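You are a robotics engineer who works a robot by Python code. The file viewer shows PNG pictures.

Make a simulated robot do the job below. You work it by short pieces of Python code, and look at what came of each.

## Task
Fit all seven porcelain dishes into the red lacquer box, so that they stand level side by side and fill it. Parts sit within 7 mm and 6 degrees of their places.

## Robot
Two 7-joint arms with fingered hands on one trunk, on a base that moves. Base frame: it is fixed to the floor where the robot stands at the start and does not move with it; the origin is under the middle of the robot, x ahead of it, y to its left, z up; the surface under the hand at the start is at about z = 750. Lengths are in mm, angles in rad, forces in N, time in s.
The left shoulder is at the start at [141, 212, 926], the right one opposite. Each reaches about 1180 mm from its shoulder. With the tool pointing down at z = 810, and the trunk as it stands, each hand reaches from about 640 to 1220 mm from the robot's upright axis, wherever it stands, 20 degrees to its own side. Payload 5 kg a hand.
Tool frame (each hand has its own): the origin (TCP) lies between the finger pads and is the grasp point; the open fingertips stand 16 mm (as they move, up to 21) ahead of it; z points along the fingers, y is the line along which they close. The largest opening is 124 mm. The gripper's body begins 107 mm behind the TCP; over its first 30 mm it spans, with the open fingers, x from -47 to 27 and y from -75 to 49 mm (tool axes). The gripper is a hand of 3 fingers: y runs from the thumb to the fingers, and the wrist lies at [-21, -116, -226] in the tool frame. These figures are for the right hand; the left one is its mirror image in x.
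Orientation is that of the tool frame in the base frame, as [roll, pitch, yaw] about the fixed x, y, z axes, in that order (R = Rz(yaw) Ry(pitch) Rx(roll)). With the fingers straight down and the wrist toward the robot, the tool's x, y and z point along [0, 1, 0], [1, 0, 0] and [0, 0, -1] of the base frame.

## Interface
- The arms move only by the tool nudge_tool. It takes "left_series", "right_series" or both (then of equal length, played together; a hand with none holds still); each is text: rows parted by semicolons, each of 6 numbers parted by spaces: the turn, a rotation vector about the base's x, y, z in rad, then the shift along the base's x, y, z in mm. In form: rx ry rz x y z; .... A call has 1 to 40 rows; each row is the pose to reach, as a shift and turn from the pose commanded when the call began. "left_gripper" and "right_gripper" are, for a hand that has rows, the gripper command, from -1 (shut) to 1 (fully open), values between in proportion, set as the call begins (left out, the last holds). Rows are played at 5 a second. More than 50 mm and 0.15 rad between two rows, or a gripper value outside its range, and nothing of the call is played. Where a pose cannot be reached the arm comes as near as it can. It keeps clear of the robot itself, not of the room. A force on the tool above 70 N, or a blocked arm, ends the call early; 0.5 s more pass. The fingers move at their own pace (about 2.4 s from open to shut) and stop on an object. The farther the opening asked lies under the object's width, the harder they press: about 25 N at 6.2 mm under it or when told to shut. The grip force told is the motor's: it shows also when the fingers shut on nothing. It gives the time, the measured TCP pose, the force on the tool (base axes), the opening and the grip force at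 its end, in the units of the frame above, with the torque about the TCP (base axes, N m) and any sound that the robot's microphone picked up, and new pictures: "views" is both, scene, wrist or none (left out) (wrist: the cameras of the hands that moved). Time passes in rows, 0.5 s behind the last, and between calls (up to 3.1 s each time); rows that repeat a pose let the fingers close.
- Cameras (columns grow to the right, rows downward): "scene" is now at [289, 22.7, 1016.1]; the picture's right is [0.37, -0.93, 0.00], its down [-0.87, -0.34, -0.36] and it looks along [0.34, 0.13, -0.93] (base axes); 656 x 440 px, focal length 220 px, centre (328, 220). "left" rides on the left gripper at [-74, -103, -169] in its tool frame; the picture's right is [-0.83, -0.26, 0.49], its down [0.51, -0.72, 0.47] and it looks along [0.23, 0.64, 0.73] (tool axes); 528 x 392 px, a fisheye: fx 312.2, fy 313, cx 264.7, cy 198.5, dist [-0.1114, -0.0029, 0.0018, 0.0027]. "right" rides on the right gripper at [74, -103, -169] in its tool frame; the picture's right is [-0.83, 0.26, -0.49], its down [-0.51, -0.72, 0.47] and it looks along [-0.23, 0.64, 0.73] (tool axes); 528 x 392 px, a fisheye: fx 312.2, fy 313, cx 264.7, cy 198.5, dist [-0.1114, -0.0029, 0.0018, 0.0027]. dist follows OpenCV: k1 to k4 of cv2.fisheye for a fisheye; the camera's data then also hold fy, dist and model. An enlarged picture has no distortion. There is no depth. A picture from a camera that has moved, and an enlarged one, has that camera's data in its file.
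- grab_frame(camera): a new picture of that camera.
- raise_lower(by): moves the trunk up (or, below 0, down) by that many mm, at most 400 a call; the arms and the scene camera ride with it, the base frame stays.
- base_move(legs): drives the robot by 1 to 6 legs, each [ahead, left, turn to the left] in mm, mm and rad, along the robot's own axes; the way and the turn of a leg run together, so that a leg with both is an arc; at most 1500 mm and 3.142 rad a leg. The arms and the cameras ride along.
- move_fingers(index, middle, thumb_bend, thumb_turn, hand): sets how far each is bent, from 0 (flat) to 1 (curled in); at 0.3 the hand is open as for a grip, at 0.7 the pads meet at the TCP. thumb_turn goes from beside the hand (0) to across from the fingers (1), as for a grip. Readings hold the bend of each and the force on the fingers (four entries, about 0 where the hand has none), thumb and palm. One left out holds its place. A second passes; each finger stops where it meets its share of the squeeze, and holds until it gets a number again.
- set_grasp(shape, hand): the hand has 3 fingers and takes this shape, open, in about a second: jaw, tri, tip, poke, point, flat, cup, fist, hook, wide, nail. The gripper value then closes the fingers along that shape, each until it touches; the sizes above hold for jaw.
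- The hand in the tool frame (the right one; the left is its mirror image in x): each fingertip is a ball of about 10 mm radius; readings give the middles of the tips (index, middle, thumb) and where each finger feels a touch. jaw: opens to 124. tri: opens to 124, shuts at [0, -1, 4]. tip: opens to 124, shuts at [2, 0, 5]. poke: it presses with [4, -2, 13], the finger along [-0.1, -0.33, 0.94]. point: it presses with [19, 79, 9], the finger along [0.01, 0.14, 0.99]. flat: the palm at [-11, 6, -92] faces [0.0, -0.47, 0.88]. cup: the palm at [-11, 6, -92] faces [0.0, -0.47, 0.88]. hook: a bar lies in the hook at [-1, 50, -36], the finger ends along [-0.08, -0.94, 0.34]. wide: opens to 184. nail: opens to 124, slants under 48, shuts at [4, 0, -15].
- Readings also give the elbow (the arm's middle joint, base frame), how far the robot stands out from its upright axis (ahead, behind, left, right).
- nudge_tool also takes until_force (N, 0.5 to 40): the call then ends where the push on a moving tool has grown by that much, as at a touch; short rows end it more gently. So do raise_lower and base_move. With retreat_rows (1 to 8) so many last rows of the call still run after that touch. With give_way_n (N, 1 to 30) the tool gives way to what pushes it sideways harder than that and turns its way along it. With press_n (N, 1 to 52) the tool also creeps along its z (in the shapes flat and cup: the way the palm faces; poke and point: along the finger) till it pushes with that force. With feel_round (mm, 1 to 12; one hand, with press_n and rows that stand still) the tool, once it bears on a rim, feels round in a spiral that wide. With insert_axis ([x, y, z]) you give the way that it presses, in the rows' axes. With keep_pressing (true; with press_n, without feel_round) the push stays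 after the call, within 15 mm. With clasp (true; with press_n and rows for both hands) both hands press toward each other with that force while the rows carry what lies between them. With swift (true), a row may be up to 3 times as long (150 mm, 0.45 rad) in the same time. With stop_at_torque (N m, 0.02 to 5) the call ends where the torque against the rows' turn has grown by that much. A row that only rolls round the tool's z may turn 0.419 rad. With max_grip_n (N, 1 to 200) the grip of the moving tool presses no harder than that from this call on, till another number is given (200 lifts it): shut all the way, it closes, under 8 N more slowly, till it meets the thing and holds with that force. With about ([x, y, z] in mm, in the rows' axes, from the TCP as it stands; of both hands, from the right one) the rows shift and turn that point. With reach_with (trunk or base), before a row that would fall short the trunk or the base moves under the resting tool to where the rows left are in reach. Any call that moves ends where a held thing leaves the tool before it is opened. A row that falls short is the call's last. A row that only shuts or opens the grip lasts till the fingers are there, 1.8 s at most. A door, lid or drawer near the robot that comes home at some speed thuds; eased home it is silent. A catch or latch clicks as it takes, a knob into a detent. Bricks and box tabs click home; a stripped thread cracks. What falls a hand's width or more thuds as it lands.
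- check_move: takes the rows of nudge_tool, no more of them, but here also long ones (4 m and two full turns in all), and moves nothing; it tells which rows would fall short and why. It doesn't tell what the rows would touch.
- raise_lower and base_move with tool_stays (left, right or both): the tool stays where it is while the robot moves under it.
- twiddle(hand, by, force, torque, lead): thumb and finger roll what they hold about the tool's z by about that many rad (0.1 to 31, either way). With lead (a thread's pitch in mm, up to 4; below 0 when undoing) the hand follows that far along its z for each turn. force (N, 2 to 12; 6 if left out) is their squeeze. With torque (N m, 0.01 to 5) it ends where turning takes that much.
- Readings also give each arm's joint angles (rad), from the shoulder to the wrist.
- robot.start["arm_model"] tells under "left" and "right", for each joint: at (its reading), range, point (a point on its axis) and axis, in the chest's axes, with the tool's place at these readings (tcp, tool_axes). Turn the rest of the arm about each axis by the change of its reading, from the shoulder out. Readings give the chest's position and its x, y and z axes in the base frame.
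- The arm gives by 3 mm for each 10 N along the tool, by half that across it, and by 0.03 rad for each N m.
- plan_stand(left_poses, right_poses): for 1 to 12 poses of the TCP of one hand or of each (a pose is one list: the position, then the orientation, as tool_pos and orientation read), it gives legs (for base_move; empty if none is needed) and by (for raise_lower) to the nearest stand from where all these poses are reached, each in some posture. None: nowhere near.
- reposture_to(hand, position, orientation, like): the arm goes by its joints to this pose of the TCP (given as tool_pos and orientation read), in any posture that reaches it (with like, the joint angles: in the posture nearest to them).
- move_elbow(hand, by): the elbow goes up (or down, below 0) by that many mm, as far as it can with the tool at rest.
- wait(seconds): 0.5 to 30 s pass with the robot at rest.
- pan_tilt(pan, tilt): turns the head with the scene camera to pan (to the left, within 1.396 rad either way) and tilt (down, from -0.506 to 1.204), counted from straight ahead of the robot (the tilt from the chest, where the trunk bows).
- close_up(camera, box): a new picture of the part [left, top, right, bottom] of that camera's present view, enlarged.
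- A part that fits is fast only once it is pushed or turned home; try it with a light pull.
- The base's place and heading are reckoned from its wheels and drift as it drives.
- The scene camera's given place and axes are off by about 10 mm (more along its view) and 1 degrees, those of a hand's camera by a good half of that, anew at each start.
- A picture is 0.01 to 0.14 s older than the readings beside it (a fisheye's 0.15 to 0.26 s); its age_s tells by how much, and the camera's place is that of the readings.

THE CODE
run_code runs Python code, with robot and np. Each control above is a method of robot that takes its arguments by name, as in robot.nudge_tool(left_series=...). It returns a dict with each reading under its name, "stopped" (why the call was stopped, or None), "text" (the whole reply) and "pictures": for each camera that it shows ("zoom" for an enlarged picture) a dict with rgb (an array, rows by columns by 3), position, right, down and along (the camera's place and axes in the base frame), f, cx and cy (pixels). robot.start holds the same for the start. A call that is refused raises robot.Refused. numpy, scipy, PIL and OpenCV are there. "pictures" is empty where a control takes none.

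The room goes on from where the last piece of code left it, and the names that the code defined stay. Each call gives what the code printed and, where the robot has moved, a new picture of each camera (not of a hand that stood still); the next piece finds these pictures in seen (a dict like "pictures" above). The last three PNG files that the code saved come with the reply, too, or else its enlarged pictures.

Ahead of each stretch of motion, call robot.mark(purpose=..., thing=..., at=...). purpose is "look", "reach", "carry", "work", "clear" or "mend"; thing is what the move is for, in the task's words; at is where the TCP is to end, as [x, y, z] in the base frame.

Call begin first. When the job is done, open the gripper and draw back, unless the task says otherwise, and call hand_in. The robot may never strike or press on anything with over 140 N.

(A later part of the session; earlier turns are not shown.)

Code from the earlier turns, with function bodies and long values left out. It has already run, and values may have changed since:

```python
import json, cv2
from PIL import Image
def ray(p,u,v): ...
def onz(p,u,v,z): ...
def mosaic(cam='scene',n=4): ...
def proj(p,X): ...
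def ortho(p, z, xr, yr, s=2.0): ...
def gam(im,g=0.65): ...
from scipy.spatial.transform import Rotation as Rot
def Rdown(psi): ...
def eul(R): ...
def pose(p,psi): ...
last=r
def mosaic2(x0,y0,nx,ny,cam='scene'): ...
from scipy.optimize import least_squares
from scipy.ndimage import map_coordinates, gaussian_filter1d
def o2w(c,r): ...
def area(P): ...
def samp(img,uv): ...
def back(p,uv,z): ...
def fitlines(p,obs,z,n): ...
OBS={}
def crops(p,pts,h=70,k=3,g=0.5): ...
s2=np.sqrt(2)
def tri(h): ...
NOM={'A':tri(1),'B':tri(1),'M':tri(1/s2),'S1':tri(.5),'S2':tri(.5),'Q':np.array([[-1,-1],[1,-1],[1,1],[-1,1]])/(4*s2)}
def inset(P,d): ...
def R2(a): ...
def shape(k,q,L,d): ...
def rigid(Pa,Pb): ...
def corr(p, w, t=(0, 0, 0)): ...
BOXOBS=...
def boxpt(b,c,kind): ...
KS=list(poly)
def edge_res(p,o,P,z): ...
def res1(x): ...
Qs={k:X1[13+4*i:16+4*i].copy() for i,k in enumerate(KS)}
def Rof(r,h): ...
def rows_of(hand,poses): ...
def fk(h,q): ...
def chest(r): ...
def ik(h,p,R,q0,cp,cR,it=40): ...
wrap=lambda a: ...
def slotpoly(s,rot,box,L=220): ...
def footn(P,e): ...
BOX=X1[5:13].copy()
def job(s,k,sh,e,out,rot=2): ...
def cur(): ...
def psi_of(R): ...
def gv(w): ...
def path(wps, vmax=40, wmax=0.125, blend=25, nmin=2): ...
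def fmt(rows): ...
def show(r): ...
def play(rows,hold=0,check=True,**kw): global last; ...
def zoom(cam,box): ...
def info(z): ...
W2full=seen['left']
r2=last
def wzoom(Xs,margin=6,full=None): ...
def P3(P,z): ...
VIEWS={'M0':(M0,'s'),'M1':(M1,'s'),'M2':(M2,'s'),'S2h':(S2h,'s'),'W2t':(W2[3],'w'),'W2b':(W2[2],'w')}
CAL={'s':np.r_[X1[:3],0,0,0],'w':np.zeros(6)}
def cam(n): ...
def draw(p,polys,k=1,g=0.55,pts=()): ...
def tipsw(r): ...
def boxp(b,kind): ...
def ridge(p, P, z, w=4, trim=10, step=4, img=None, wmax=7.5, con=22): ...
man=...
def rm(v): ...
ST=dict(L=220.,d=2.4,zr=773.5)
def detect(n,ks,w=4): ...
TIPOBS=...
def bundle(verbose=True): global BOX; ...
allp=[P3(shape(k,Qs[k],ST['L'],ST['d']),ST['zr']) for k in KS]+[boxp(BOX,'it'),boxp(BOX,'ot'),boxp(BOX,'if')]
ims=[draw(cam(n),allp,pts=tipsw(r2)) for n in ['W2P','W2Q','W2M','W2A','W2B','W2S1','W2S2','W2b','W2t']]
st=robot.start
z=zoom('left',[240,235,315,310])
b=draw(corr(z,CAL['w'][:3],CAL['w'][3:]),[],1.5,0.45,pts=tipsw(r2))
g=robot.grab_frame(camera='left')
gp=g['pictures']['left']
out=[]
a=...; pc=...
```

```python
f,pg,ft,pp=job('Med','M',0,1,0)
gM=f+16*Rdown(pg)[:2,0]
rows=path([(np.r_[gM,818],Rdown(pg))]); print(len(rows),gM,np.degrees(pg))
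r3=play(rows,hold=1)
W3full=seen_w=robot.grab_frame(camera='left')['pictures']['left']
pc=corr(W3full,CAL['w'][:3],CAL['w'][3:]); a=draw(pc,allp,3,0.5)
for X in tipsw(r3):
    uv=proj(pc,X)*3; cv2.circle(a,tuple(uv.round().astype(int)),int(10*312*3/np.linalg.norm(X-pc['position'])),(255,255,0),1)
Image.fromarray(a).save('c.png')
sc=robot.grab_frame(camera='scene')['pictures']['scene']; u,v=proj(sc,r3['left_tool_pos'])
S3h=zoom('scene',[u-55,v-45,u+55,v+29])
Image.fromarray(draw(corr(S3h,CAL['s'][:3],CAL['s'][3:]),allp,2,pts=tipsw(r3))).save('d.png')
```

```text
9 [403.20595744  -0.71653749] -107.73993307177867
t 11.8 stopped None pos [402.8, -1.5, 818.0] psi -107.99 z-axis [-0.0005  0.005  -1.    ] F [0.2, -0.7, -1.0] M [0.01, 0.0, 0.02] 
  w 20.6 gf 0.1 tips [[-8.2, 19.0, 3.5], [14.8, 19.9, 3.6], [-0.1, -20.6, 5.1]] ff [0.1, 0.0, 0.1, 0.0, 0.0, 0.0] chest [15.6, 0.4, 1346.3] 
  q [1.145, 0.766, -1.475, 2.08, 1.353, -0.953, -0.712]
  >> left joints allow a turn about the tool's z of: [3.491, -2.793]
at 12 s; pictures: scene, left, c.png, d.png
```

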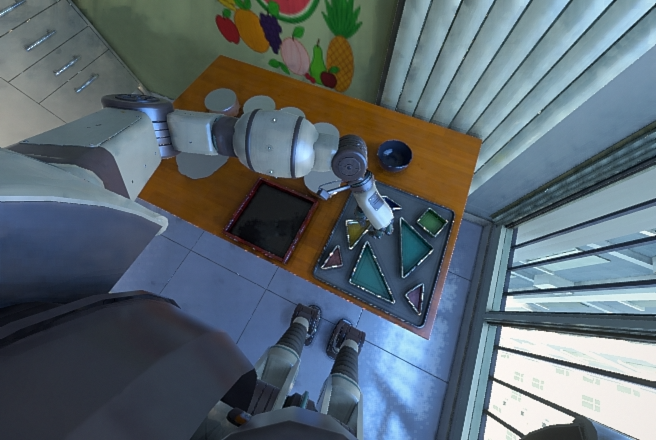

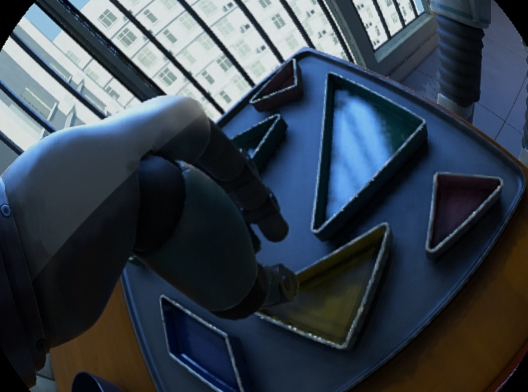

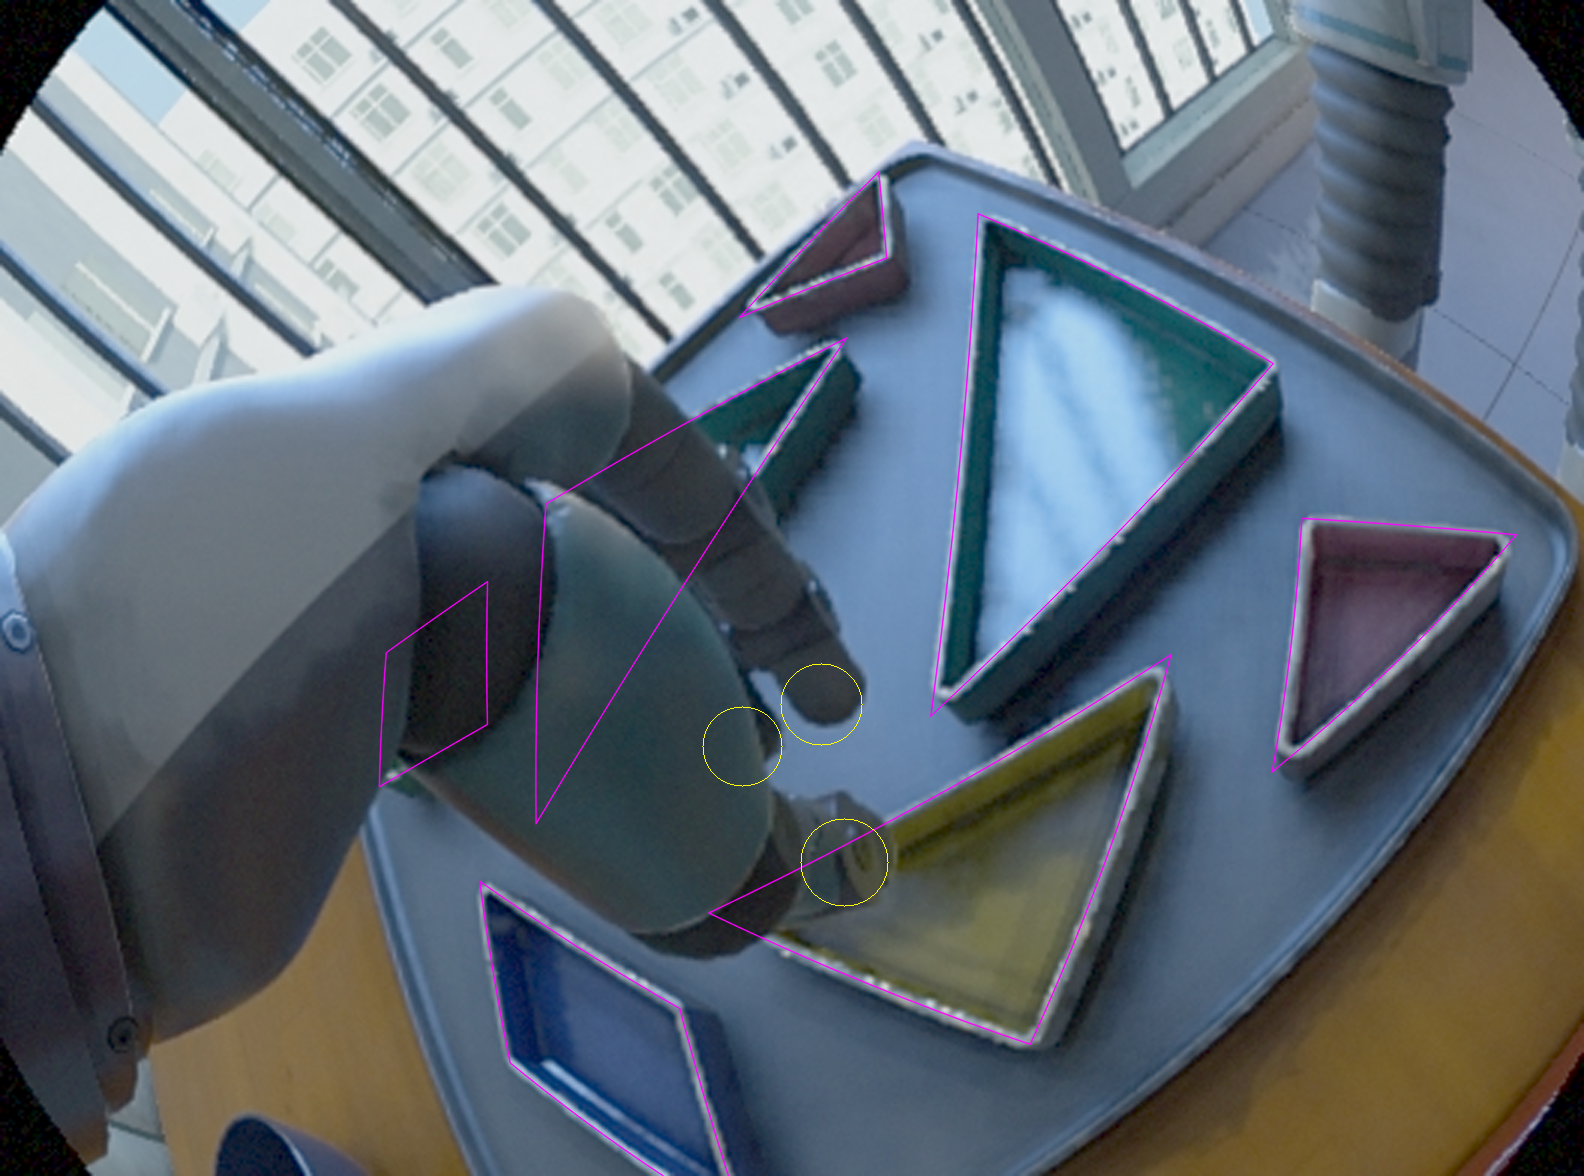

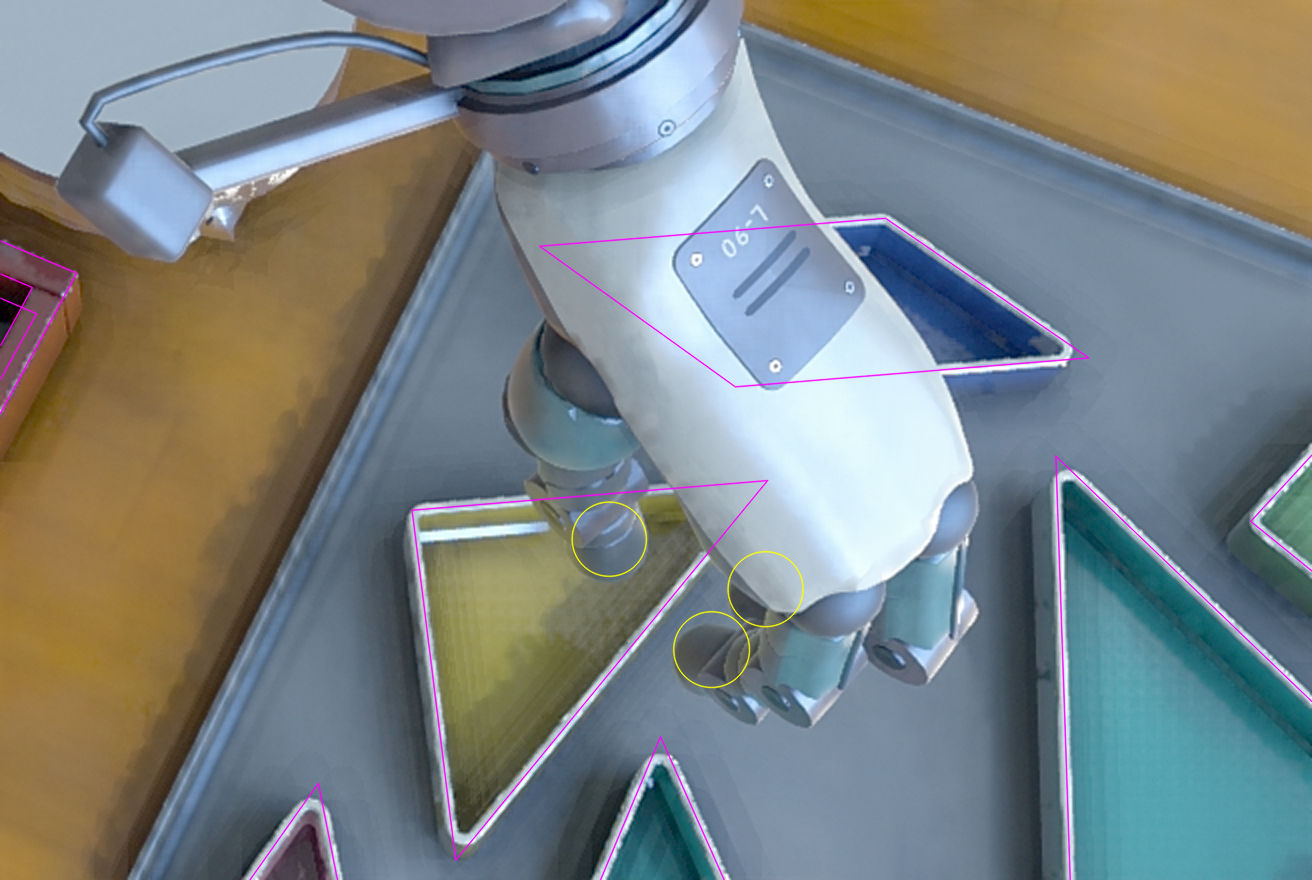

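```python
HAND=np.array([(0,165),(40,130),(100,116),(160,90),(202,94),(218,120),(266,162),(295,225),(290,248),(305,278),(298,308),(245,327),(205,320),(135,266),(102,334),(54,358),(48,392),(0,392)],np.float32)
def unmasked(p,o,full):
    if len(o)==0: return o
    d=np.array([p['along']+(u-p['cx'])/p['f']*p['right']+(v-p['cy'])/p['f']*p['down'] for u,v in o[:,1:3]])
    uv=proj(full,full['position']+d*100)
    return o[[cv2.pointPolygonTest(HAND,(float(a),float(b)),False)<0 for a,b in uv]]
for k in ['P','M','B','S1','S2','A']:
    z=wzoom(P3(shape(k,Qs[k],220,-6),ST['zr']),full=W3full); VIEWS['W3'+k]=(z,'w'); detect('W3'+k,[k],4)
    if ('W3'+k,k) in OBS: OBS[('W3'+k,k)]=unmasked(z,OBS[('W3'+k,k)],W3full)
VIEWS['W3t']=(zoom('left',[240,200,310,270]),'w'); VIEWS['S3h']=(S3h,'s')
detect('S3h',['M','A','B'])
a=draw(cam('W3t'),[],1.5,0.4,pts=tipsw(r3)); b=draw(cam('S3h'),[],6,0.5,pts=tipsw(r3))[1400:2192,1600:2500]
Image.fromarray(np.hstack([a,b])).save('c.png')
print({k:len(v) for k,v in OBS.items() if k[0][1]=='3'})
```

```text
{('W3P', 'P'): 66, ('W3M', 'M'): 53, ('W3B', 'B'): 101, ('W3S1', 'S1'): 46, ('W3S2', 'S2'): 17, ('W3A', 'A'): 25, ('S3h', 'M'): 56, ('S3h', 'A'): 47, ('S3h', 'B'): 15}
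at 12 s; pictures: c.png
```

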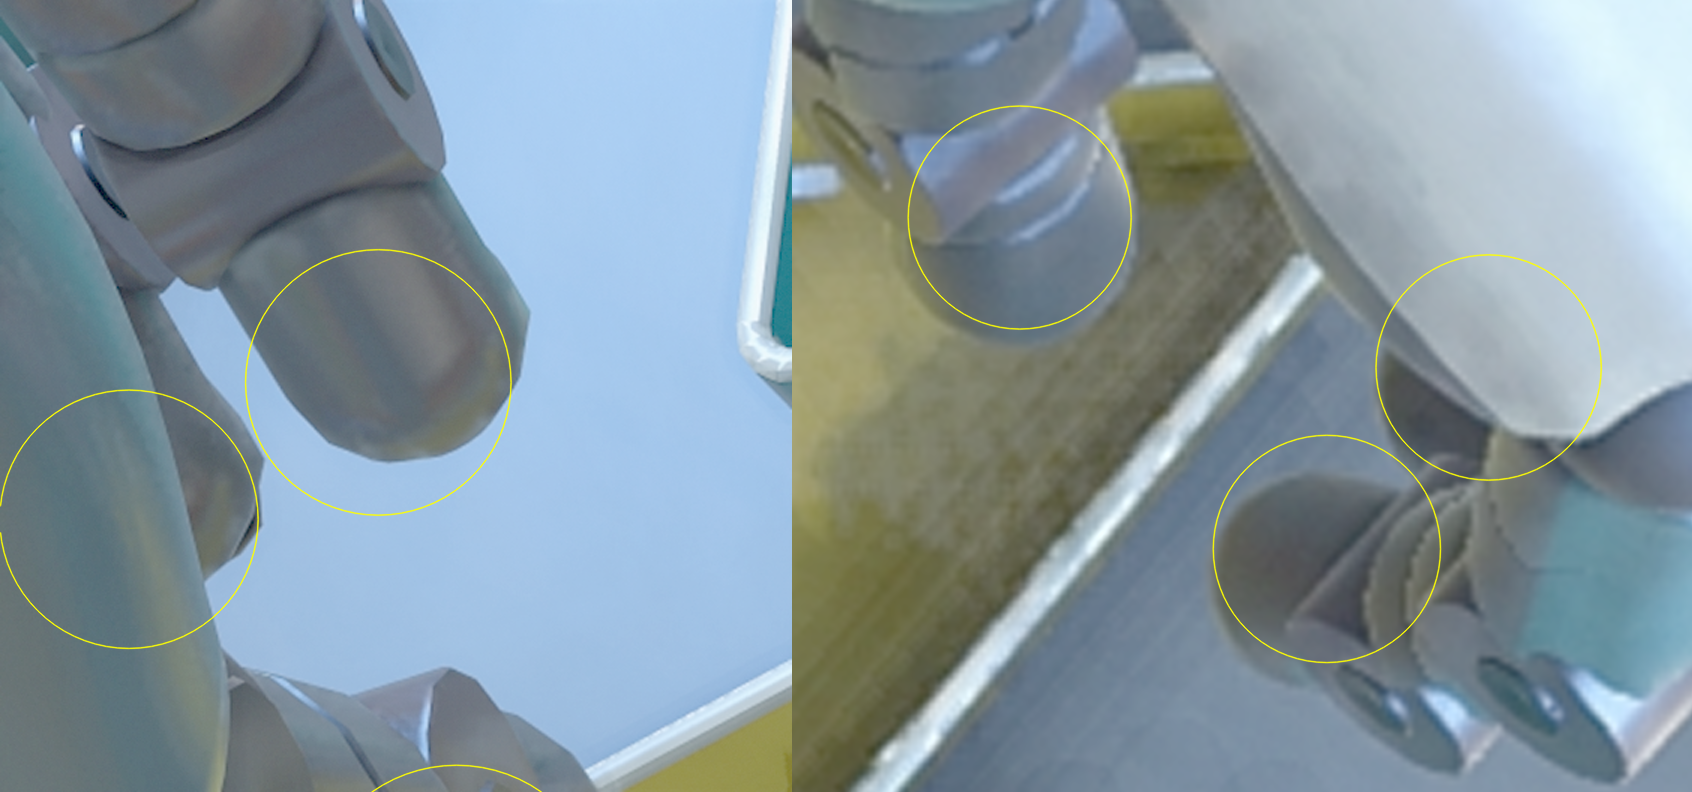

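```python
TIPOBS=[('W3t',tipsw(r3)[0],263.3,221.3,0.8),('S3h',tipsw(r3)[0],354.7,329.8,1),('S3h',tipsw(r3)[2],303.8,270.8,1)]
s=bundle()
for k in ['P','M','B','S1','S2','A']:
    detect('W3'+k,[k],2.5); OBS[('W3'+k,k)]=unmasked(VIEWS['W3'+k][0],OBS[('W3'+k,k)],W3full)
s=bundle()
```

```text
rms 0.283 
scene [ 0.42 -0.87 -0.51] [ 5.5 -6.9 -2. ] [0.8 0.9 1.7] wrist [ 0.12 -0.26  0.44] [-6.2  4.1  0.9] [0.9 1.  1.6] 
 {'L': np.float64(220.0), 'd': np.float64(2.39), 'zr': np.float64(777.83)} [0.42 0.06 1.74] box [329.904 315.911  -0.049 219.983   9.671 781.41  763.833 754.774] [1.   0.73 0.   0.47 0.23 1.8  1.86 1.87]
{'P': [517.88, -11.61, -1.09], 'Q': [518.21, -194.82, 2.74], 'M': [397.56, 27.08, -0.31], 'A': [407.99, -154.66, -2.84], 'B': [275.41, -58.26, 0.74], 'S1': [276.16, 63.86, 2.92], 'S2': [263.29, -206.02, 0.13]}
M0 [ 0.01  0.01 -0.02] [-0.16  0.08  0.06]
M1 [-0.01 -0.    0.  ] [-0.01  0.   -0.19]
M2 [-0.01 -0.01  0.01] [ 0.14 -0.1   0.12]
S2 [0. 0. 0.] [-0. -0.  0.]
S3 [-0. -0.  0.] [ 0.04  0.   -0.01]
W2 [ 0.09 -0.01  0.13] [ 0.04 -0.33  0.06]
W3 [-0.09  0.   -0.1 ] [-0.06  0.36 -0.06]
tips [[-2.8, 6.0], [1.3, -1.8], [0.9, 1.6]]
rms 0.282 
scene [ 0.42 -0.87 -0.51] [ 5.5 -6.9 -2. ] [0.8 0.9 1.7] wrist [ 0.12 -0.27  0.44] [-6.2  4.1  0.9] [0.9 1.  1.6] 
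 {'L': np.float64(220.01), 'd': np.float64(2.39), 'zr': np.float64(777.83)} [0.42 0.06 1.74] box [329.885 315.903  -0.049 219.982   9.671 781.409 763.829 754.773] [1.   0.73 0.   0.47 0.23 1.8  1.86 1.88]
{'P': [517.88, -11.6, -1.09], 'Q': [518.22, -194.82, 2.75], 'M': [397.56, 27.08, -0.31], 'A': [408.0, -154.67, -2.84], 'B': [275.41, -58.27, 0.74], 'S1': [276.15, 63.85, 2.92], 'S2': [263.29, -206.03, 0.13]}
M0 [ 0.01  0.01 -0.02] [-0.16  0.08  0.06]
M1 [-0.01 -0.    0.  ] [-0.01  0.   -0.19]
M2 [-0.01 -0.01  0.01] [ 0.14 -0.1   0.12]
S2 [ 0. -0. -0.] [-0. -0.  0.]
S3 [-0. -0.  0.] [ 0.04  0.   -0.01]
W2 [ 0.09 -0.    0.13] [ 0.04 -0.33  0.06]
W3 [-0.09  0.   -0.1 ] [-0.06  0.37 -0.06]
tips [[-2.8, 6.0], [1.3, -1.8], [0.9, 1.6]]
at 12 s; pictures: none, as the robot has not moved
```

```python
f,pg,ft,pp=job('Med','M',0,1,0)
gM=f+16*Rdown(pg)[:2,0]+0.5*Rdown(pg)[:2,1]
rows=path([(np.r_[gM,771],Rdown(pg))])
end=rows[-1]; tot=-end[5]
fr=[(0.6,8),(1,18),(1,28),(1,34),(1,37)]+[(1,z) for z in np.arange(39,tot+.1,1.5)]
rows=[np.r_[end[:5]*a,-z] for a,z in fr]
r=play(rows,until_force=2.5)
```

```text
t 15.4 stopped stopped in row 11 (left hand): the force on the tool changed by as much as was asked; the commanded pose now lies on the row's line, as far along as the tool got pos [404.6, -0.4, 774.3] psi -107.88 z-axis [ 0.0027 -0.0046 -1.    ] F [-0.1, 0.0, 0.9] M [0.02, 0.0, 0.01] 
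  w 20.6 gf 0.1 tips [[-8.2, 19.0, 3.5], [14.8, 19.9, 3.6], [-0.1, -20.6, 5.1]] ff [0.0, 0.0, 0.0, 0.0, 0.4, 0.1] chest [15.6, 0.5, 1346.3] 
  q [1.094, 0.75, -1.489, 2.007, 1.337, -0.904, -0.782]
  >> left_touch: [-, -, [-4.9, -24.7, 17.3]]
  >> left joints allow a turn about the tool's z of: [3.491, -2.967]
  >> stopped in row 11 (left hand): the force on the tool changed by as much as was asked; the commanded pose now lies on the row's line, as far along as the tool got
at 15 s; pictures: scene, left
```

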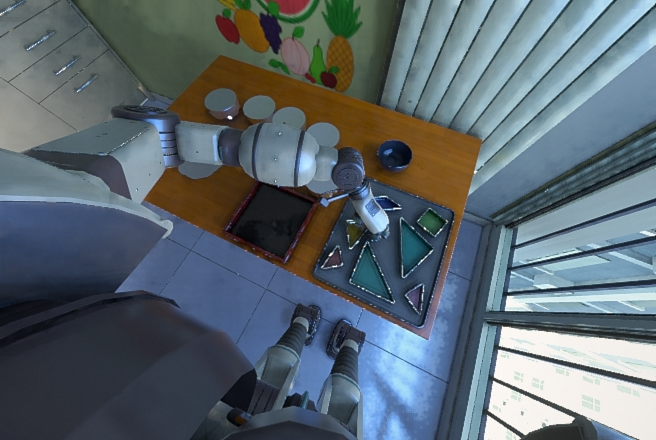

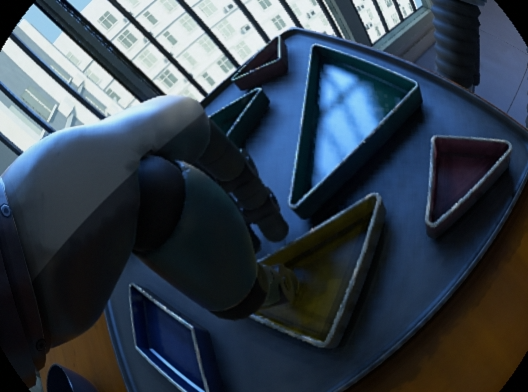

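```python
r=play([np.array([0,0,0,0,0,0.4])],hold=1,left_gripper=-1)
def wshot():
    full=robot.grab_frame(camera='left')['pictures']['left']; return full
z=zoom('left',[215,170,410,365]); Image.fromarray(draw(corr(z,CAL['w'][:3],CAL['w'][3:]),[P3(shape('M',Qs['M'],220,2.4),ST['zr'])],2,0.5,pts=tipsw(r))).save('c.png')
```

```text
t 17.1 stopped None pos [404.4, -0.2, 774.2] psi -107.88 z-axis [ 0.0024 -0.0056 -1.    ] F [-1.0, -0.2, 0.0] M [-0.02, 0.05, 0.01] 
  w 0.0 gf 25.3 tips [[-7.3, 9.0, 4.6], [14.8, 10.0, 5.5], [0.0, -7.9, 3.2]] ff [17.2, 7.0, 0.1, 0.0, 25.1, 0.1] chest [15.5, 0.6, 1346.3] 
  q [1.094, 0.75, -1.489, 2.007, 1.339, -0.904, -0.784]
  >> left_touch: [[-6.4, 2.1, 5.0], [14.7, 2.1, 4.6], [0.3, -1.5, 3.3]]
  >> left joints allow a turn about the tool's z of: [3.491, -2.967]
at 17 s; pictures: scene, left, c.png
```

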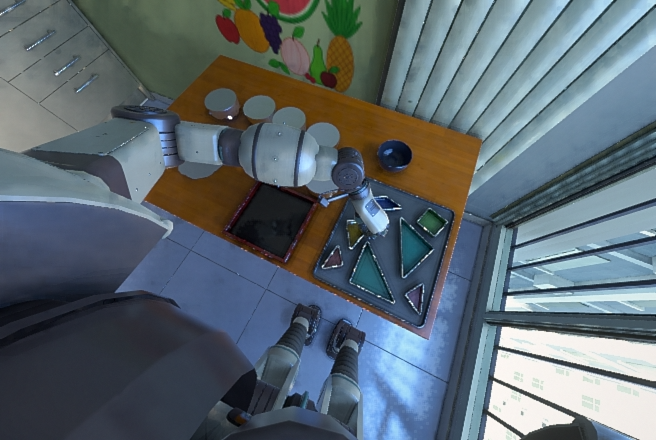

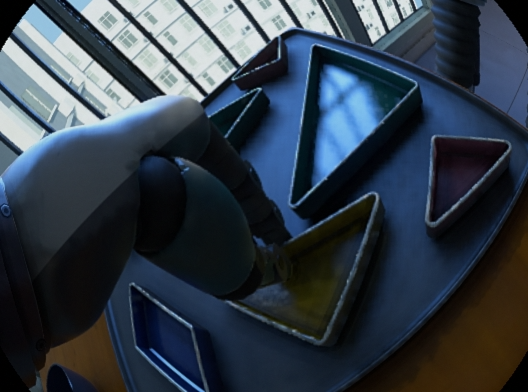

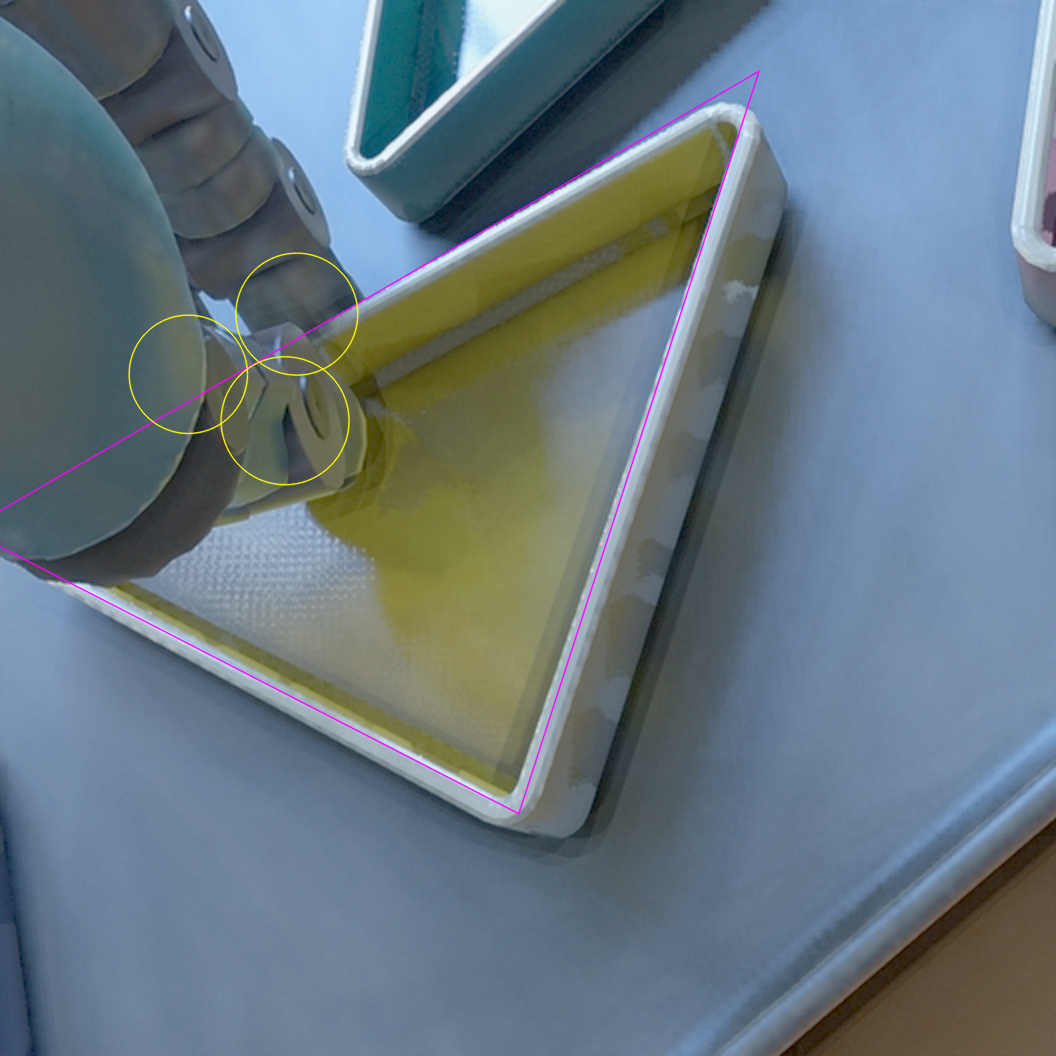

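```python
r4=last; W4full=wshot()
for k in ['P','B','S1']:
    z=wzoom(P3(shape(k,Qs[k],220,-6),ST['zr']),full=W4full); VIEWS['W4'+k]=(z,'w'); detect('W4'+k,[k],4)
    OBS[('W4'+k,k)]=unmasked(z,OBS[('W4'+k,k)],W4full)
import inspect
ZPRIOR=(774.2,0.3)
def bundle(verbose=True):
    global BOX
    grp=sorted({n[:2] for n in VIEWS})
    def unpack(x):
        cal={'s':x[:6],'w':x[6:12]}; g={n:x[44+6*i:50+6*i] for i,n in enumerate(grp)}
        return {n:corr(p,cal[c][:3]+g[n[:2]][:3],cal[c][3:]+g[n[:2]][3:]) for n,(p,c) in VIEWS.items()},g
    def res(x):
        C,g=unpack(x); L,d,zr=x[12:15]; b=x[15:23]; r=[]
        for (n,k),o in OBS.items():
            i=KS.index(k); r.append(edge_res(C[n],o,shape(k,x[23+3*i:26+3*i],L,d),zr)/0.6)
        for n in BOXOBS:
            for c,kind,u,v in BOXOBS[n]:
                X=boxpt(b,c,kind); r.append((proj(C[n],X)-[u,v])*((X-C[n]['position'])@C[n]['along'])/C[n]['f']/0.6)
        for n,X,u,v,s in TIPOBS: r.append((proj(C[n],X)-[u,v])*((X-C[n]['position'])@C[n]['along'])/C[n]['f']/s)
        r+=[x[:3]/0.02,x[3:6]/10,x[6:9]/0.012,x[9:12]/6,[(zr-ZPRIOR[0])/ZPRIOR[1]]]
        for n in grp:
            k=3 if n=='W2' else 1
            r+=[g[n][:3]/0.0008/k,g[n][3:]/0.4/k]
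        return np.concatenate(r)
    x0=np.r_[CAL['s'],CAL['w'],ST['L'],ST['d'],ST['zr'],BOX,np.concatenate([Qs[k] for k in KS]),np.zeros(6*len(grp))]
    s=least_squares(res,x0,loss='soft_l1',f_scale=1,x_scale='jac'); x=s.x
    CAL['s'],CAL['w']=x[:6].copy(),x[6:12].copy(); ST['L'],ST['d'],ST['zr']=x[12:15]; BOX=x[15:23].copy()
    for i,k in enumerate(KS): Qs[k]=x[23+3*i:26+3*i].copy()
    sd=np.sqrt(np.diag(np.linalg.pinv(s.jac.T@s.jac)))
    print('rms',np.sqrt(np.mean(s.fun**2)).round(3),'\nscene',np.degrees(x[:3]).round(2),x[3:6].round(1),sd[3:6].round(1),'wrist',np.degrees(x[6:9]).round(2),x[9:12].round(1),sd[9:12].round(1),'\n',{k:round(float(v),2) for k,v in ST.items()},'box',BOX.round(3))
    print({k:Qs[k].round(2).tolist() for k in KS}); C,g=unpack(x)
    for n in grp: print(n,np.degrees(g[n][:3]).round(2),g[n][3:].round(2))
    print('tips',[(proj(C[n],X)-[u,v]).round(1).tolist() for n,X,u,v,s_ in TIPOBS])
bundle()
def cw(p): return corr(p,CAL['w'][:3],CAL['w'][3:])
def cs(p): return corr(p,CAL['s'][:3],CAL['s'][3:])
def rim3(k,T,d=None): return P3(inset(NOM[k]*220,2.4 if d is None else d),0)@T[1].T+T[0]
def T_of(q,z): return (np.r_[q[:2],z],Rot.from_euler('z',q[2]).as_matrix())
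def line_res(p,o,P):
    d=p['along']+((o[:,1:2]-p['cx'])*p['right']+(o[:,2:3]-p['cy'])*p['down'])/p['f']; e=o[:,0].astype(int)
    E=np.roll(P,-1,0)-P; n=np.cross(d,E[e]); n/=np.linalg.norm(n,axis=1)[:,None]
    return np.sum((P[e]-p['position'])*n,1)
def szoom(X,m=4):
    sc=robot.grab_frame(camera='scene')['pictures']['scene']; uv=proj(cs(sc),X); c=(uv.min(0)+uv.max(0))/2
    h=np.maximum((uv.max(0)-uv.min(0))/2+m,[55,37]); return zoom('scene',[*(c-h),*(c+h)])
def fit6(k,T,views,full,ws=(5,2.5,2),tiltsd=0.1):
    # views: list of (raw picture,'w' or 's')
    for w in ws:
        P=rim3(k,T); ob=[]
        for p,c in views:
            pc=cw(p) if c=='w' else cs(p); o=ridge(pc,P,0,w=w,step=3,trim=8)
            if c=='w': o=unmasked(p,o,full)
            if len(o): ob.append((pc,o))
        def mk(v): return (T[0]+v[:3],Rot.from_rotvec(v[3:]).as_matrix()@T[1])
        s=least_squares(lambda v:np.concatenate([line_res(pc,o,rim3(k,mk(v))) for pc,o in ob]+[v[:3]/20,v[3:5]/tiltsd*0.3]),np.zeros(6),loss='cauchy',f_scale=0.3,x_scale=[1,1,1,.02,.02,.02])
        T=mk(s.x)
    print(k,'fit: n',[np.bincount(o[:,0].astype(int),minlength=len(P)).tolist() for pc,o in ob],'med',np.median(np.abs(s.fun)).round(2),'pos',T[0].round(1),'rpy',np.degrees(Rot.from_matrix(T[1]).as_euler('xyz')).round(2))
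    return T
def toolT(T,r=None):
    r=r or last; R=Rof(r,'left'); return (R.T@(T[0]-r['left_tool_pos']),R.T@T[1])
def worldT(H,r=None):
    r=r or last; R=Rof(r,'left'); return (R@H[0]+r['left_tool_pos'],R@H[1])
def inhand(k,T,**kw):
    full=wshot(); zw=wzoom(rim3(k,T,-8),full=full); zs=szoom(rim3(k,T,-8))
    T=fit6(k,T,[(zw,'w'),(zs,'s')],full,**kw); return T,zw,zs
T,zw,zs=inhand('M',T_of(Qs['M'],ST['zr'])); HELD=toolT(T); print(HELD[0],rim3('M',HELD).round(1))
def tool_for(H,T):
    R=T[1]@H[1].T; return T[0]-R@H[0],R
def slotq(s,k,box,sh=0,rot=2): return rigid(np.roll(NOM[k]*220,-sh,0),slotpoly(s,rot,box))
# lift, carry
qT=slotq('Med','M',BOX); zrb=BOX[6]+20
dirfree=-R2(BOX[2])@np.array([1,1])/s2
pT,RT=tool_for(HELD,T_of(np.r_[qT[:2]+5*dirfree,qT[2]],zrb+24)); print(pT,np.degrees(psi_of(RT)),RT[:,2])
p0,R0=cur(); RT=Rdown(psi_of(RT))
rowsC=path([(p0+[0,0,45],R0),(pT+[0,0,12],RT),(pT,RT)],vmax=35,blend=20)
print(rowsC.round(2))
```

```text
rms 0.289 
scene [ 0.44 -0.83 -0.36] [ 6.5 -6.2  1.6] [0.9 0.8 0.8] wrist [ 0.14 -0.18  0.55] [-6.4  5.   4.5] [0.9 1.  0.7] 
 {'L': 219.88, 'd': 2.38, 'zr': 774.28} box [331.87  315.097  -0.052 220.027   9.669 777.928 760.399 751.257]
{'P': [518.91, -12.97, -1.1], 'Q': [518.68, -196.17, 2.74], 'M': [398.7, 26.04, -0.31], 'A': [408.6, -155.71, -2.84], 'B': [276.29, -58.96, 0.74], 'S1': [277.38, 63.16, 2.92], 'S2': [263.75, -206.63, 0.13]}
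M0 [ 0.01  0.02 -0.02] [-0.06  0.06  0.04]
M1 [-0.01 -0.01  0.01] [-0.05  0.01 -0.18]
M2 [-0.   -0.01  0.01] [ 0.11 -0.08  0.13]
S2 [ 0. -0. -0.] [0. 0. 0.]
S3 [-0. -0.  0.] [ 0.01 -0.    0.  ]
W2 [ 0.15 -0.    0.16] [ 0.56 -0.26  0.38]
W3 [-0.04  0.02 -0.09] [ 0.35  1.5  -0.37]
W4 [ 0.02 -0.02  0.04] [-0.65 -0.66  0.31]
tips [[-6.5, -7.2], [-0.0, -2.9], [-0.9, 0.4]]
M fit: n [[29, 20, 11], [28, 25, 6]] med 0.11 pos [399.5  24.1 772. ] rpy [ -3.78  -2.42 -18.36]
[-12.08936155 -21.6391723    2.00309443] [[-11.6 -70.    5. ]
 [-84.3   1.2   3.3]
 [ 59.6   2.5  -2.2]]
[397.42002155 357.56041315 804.60657787] -137.48074947388645 [ 0.02007654  0.06942093 -0.99738542]
[[  0.     0.     0.     0.     0.     9.79]
 [  0.     0.    -0.    -0.02   1.1   33.47]
 [  0.     0.    -0.04  -0.6   30.88  44.78]
 [  0.     0.    -0.1   -1.28  65.83  44.52]
 [  0.     0.    -0.15  -1.97 100.79  44.27]
 [  0.     0.    -0.2   -2.65 135.74  44.02]
 [  0.     0.    -0.25  -3.33 170.7   43.76]
 [  0.     0.    -0.3   -4.01 205.65  43.51]
 [  0.     0.    -0.35  -4.69 240.6   43.26]
 [  0.     0.    -0.4   -5.38 275.56  43.  ]
 [  0.01   0.    -0.45  -6.06 310.51  42.75]
 [  0.01   0.    -0.49  -6.65 340.8   42.5 ]
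 [  0.01   0.    -0.52  -6.98 357.67  37.39]
 [  0.01   0.    -0.52  -6.98 357.76  30.41]]
at 17 s; pictures: 120_zoom.png, 122_zoom.png, 124_zoom.png
```

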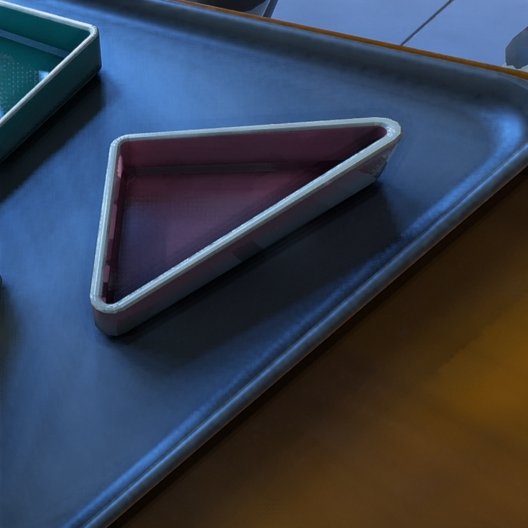

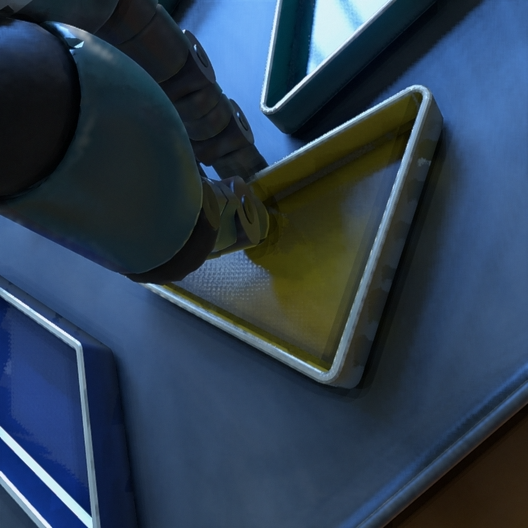

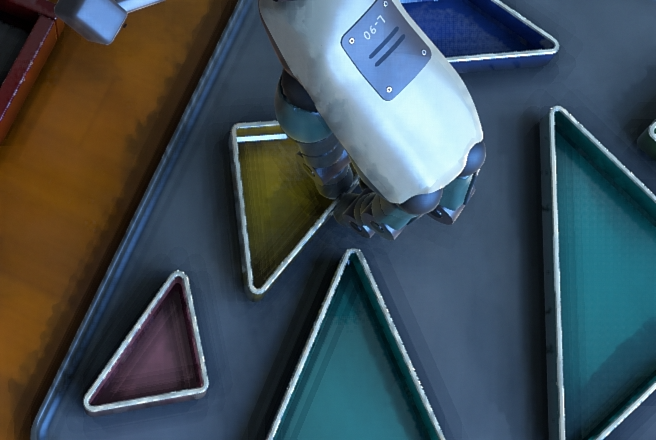

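```python
def fit3(k,q,z,views,full,ws=(5,2.5,2),v=True):
    q=np.array(q,float)
    for w in ws:
        P=rim3(k,T_of(q,z)); ob=[]
        for p,c in views:
            pc={'w':cw,'s':cs}.get(c[0],lambda a:a)(p) if len(c)==1 else p
            o=ridge(pc,P,0,w=w,step=3,trim=8)
            if c[0]=='w': o=unmasked(pc,o,cw(full))
            if len(o): ob.append((pc,o))
        s=least_squares(lambda v:np.concatenate([line_res(pc,o,rim3(k,T_of(q+v,z))) for pc,o in ob]+[v[:2]/30,v[2:]]),np.zeros(3),loss='cauchy',f_scale=0.3,x_scale=[1,1,.02]); q=q+s.x
    if v: print(k,'fit3 n',[np.bincount(o[:,0].astype(int),minlength=len(P)).tolist() for pc,o in ob],'med',np.median(np.abs(s.fun)).round(2),q[:2].round(1),np.degrees(q[2]).round(2))
    return q
q=fit3('M',Qs['M'],ST['zr'],[(zw,'w'),(zs,'s')],W4full); HELD=toolT(T_of(q,ST['zr'])); print(rim3('M',HELD).round(1))
pT,RT=tool_for(HELD,T_of(np.r_[qT[:2]+5*dirfree,qT[2]],zrb+24)); RT=Rdown(psi_of(RT))
robot.mark(purpose='carry',thing='medium triangle dish',at=(pT+np.r_[-5*dirfree,-24]).round().tolist())
r=play(path([(p0+[0,0,45],R0),(pT+[0,0,14],RT),(pT,RT)],vmax=35,blend=20),hold=1)
T=worldT(HELD); full=wshot(); zw=wzoom(rim3('M',T,-12),full=full); zs=szoom(rim3('M',T,-12))
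bp=[boxp(BOX,'it'),boxp(BOX,'ot')]
Image.fromarray(draw(cw(zw),[rim3('M',T)]+bp,2,0.5)).save('c.png'); Image.fromarray(draw(cs(zs),[rim3('M',T)]+bp,2,0.5)).save('d.png')
```

```text
M fit3 n [[29, 20, 11], [28, 23, 7]] med 0.32 [398.5  25.4] -18.33
[[-13.  -71.   -0.5]
 [-85.6   0.4  -0.4]
 [ 58.4   1.5   0.2]]
t 20.3 stopped None pos [397.6, 354.3, 803.6] psi -136.98 z-axis [-0.0081  0.002  -1.    ] F [-0.3, 0.3, -1.3] M [-0.02, 0.02, 0.02] 
  w 0.0 gf 25.0 tips [[-7.3, 9.0, 4.6], [14.8, 8.5, 5.0], [-0.4, -7.9, 3.9]] ff [16.7, 7.6, 0.1, 0.1, 24.1, 0.0] chest [16.7, 0.4, 1345.9] 
  q [1.126, 1.25, -1.422, 1.897, 1.841, -1.3, -1.908]
  >> left_touch: [[-7.2, 2.1, 4.5], [15.5, 1.8, 4.0], [-0.1, -1.2, 3.8]]
  >> left joints allow a turn about the tool's z of: [1.92, -1.396]
at 20 s; pictures: scene, left, c.png, d.png
```

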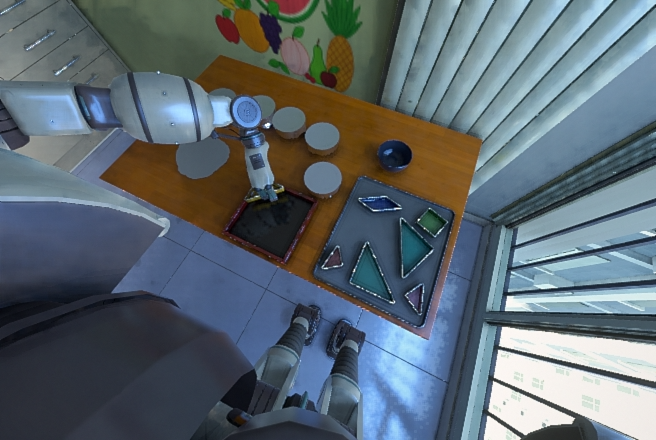

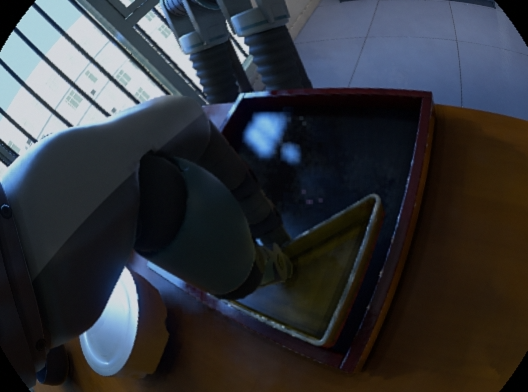

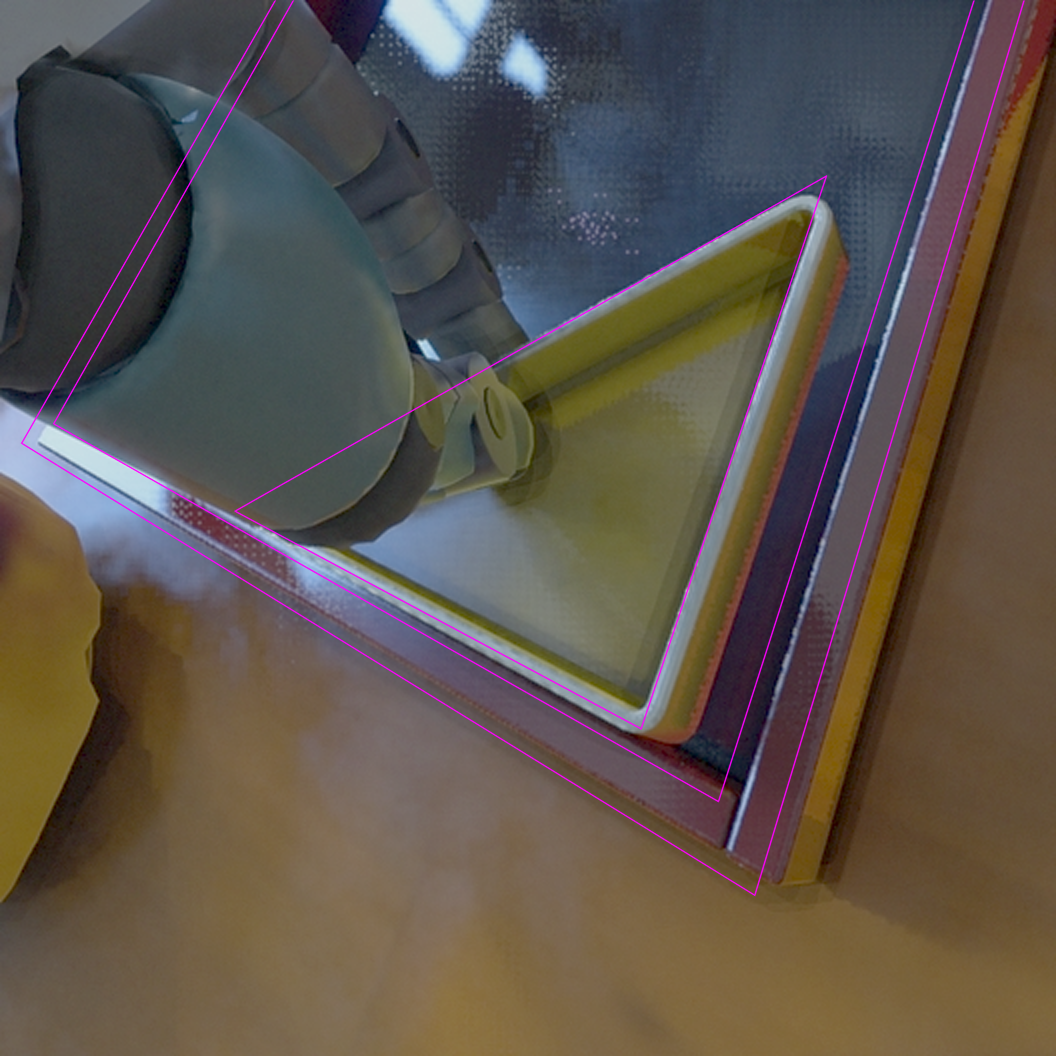

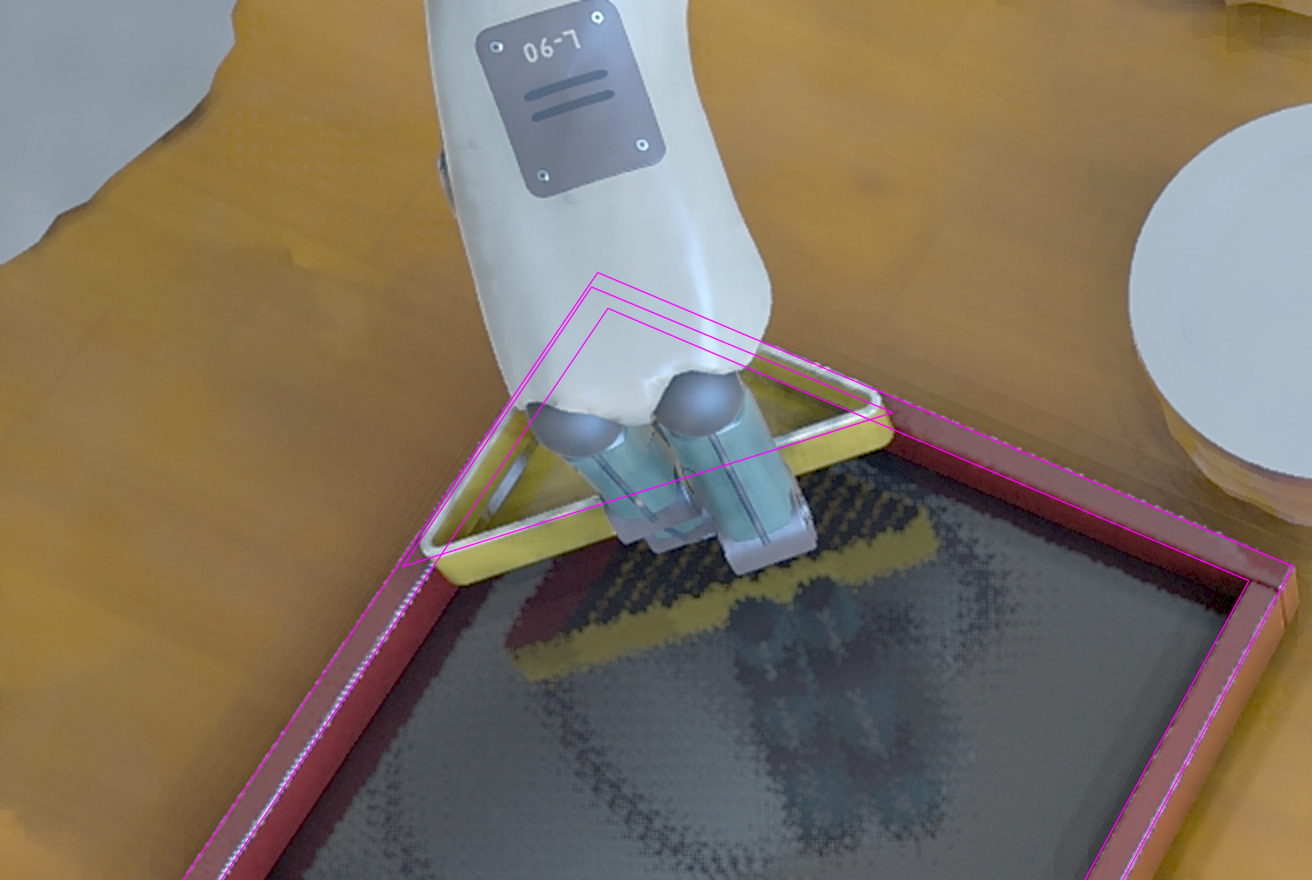

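```python
r5=last; W5full=full; zw5,zs5=zw,zs
ims=[]
for c in (0,3,2):
    X=boxpt(BOX,c,'it'); u,v=proj(cw(full),X); z=zoom('left',[u-32,v-32,u+32,v+32]); VIEWS[f'W5c{c}']=(z,'w')
    ims.append(draw(cw(z),[boxp(BOX,'it'),boxp(BOX,'ot')],1,0.45))
Image.fromarray(np.hstack(ims)).save('c.png')
```

```text
at 20 s; pictures: c.png
```

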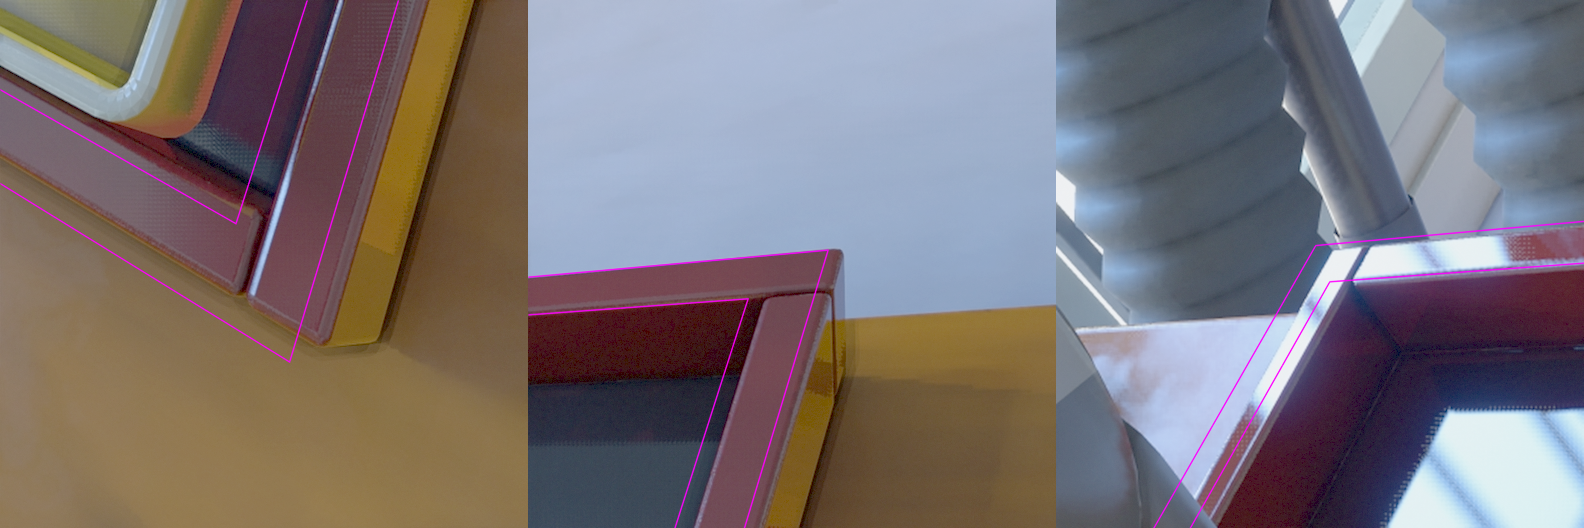

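```python
BOXOBS['W5c0']=[(0,'ot',329,349),(0,'it',271,207),(0,'ob',382,345)]
BOXOBS['W5c3']=[(3,'ot',314,249),(3,'it',237,296)]
BOXOBS['W5c2']=[(2,'ot',277,251),(2,'it',294,283),(2,'if',345,350)]
bundle()
```

```text
rms 0.316 
scene [ 0.42 -0.89 -0.61] [ 6.8 -6.6  1.6] [0.9 0.9 0.9] wrist [ 0.05 -0.32  0.4 ] [-6.8  4.9  4. ] [0.7 0.9 0.7] 
 {'L': 220.09, 'd': 2.39, 'zr': 774.27} box [330.92  315.419  -0.047 220.131   9.714 777.435 759.707 750.815]
{'P': [519.55, -12.07, -1.09], 'Q': [520.22, -195.4, 2.75], 'M': [399.11, 26.41, -0.31], 'A': [409.88, -155.39, -2.84], 'B': [277.05, -59.17, 0.74], 'S1': [277.59, 63.0, 2.92], 'S2': [265.18, -207.01, 0.13]}
M0 [ 0.02  0.01 -0.02] [-0.19  0.03  0.21]
M1 [-0.01 -0.01  0.  ] [ 0.01  0.03 -0.29]
M2 [-0.01 -0.01  0.01] [ 0.14 -0.08  0.07]
S2 [-0. -0. -0.] [ 0. -0.  0.]
S3 [-0.  0.  0.] [ 0.04  0.01 -0.02]
W2 [ 0.11 -0.    0.11] [1.5  0.1  0.28]
W3 [-0.07  0.02 -0.13] [ 0.93  1.78 -0.14]
W4 [-0.   -0.01  0.01] [-0.1  -0.34  0.58]
W5 [ 0.04 -0.01  0.03] [-1.76 -0.13 -0.26]
tips [[-4.1, -12.9], [0.2, -1.7], [-0.3, 1.4]]
at 20 s; pictures: none, as the robot has not moved
```

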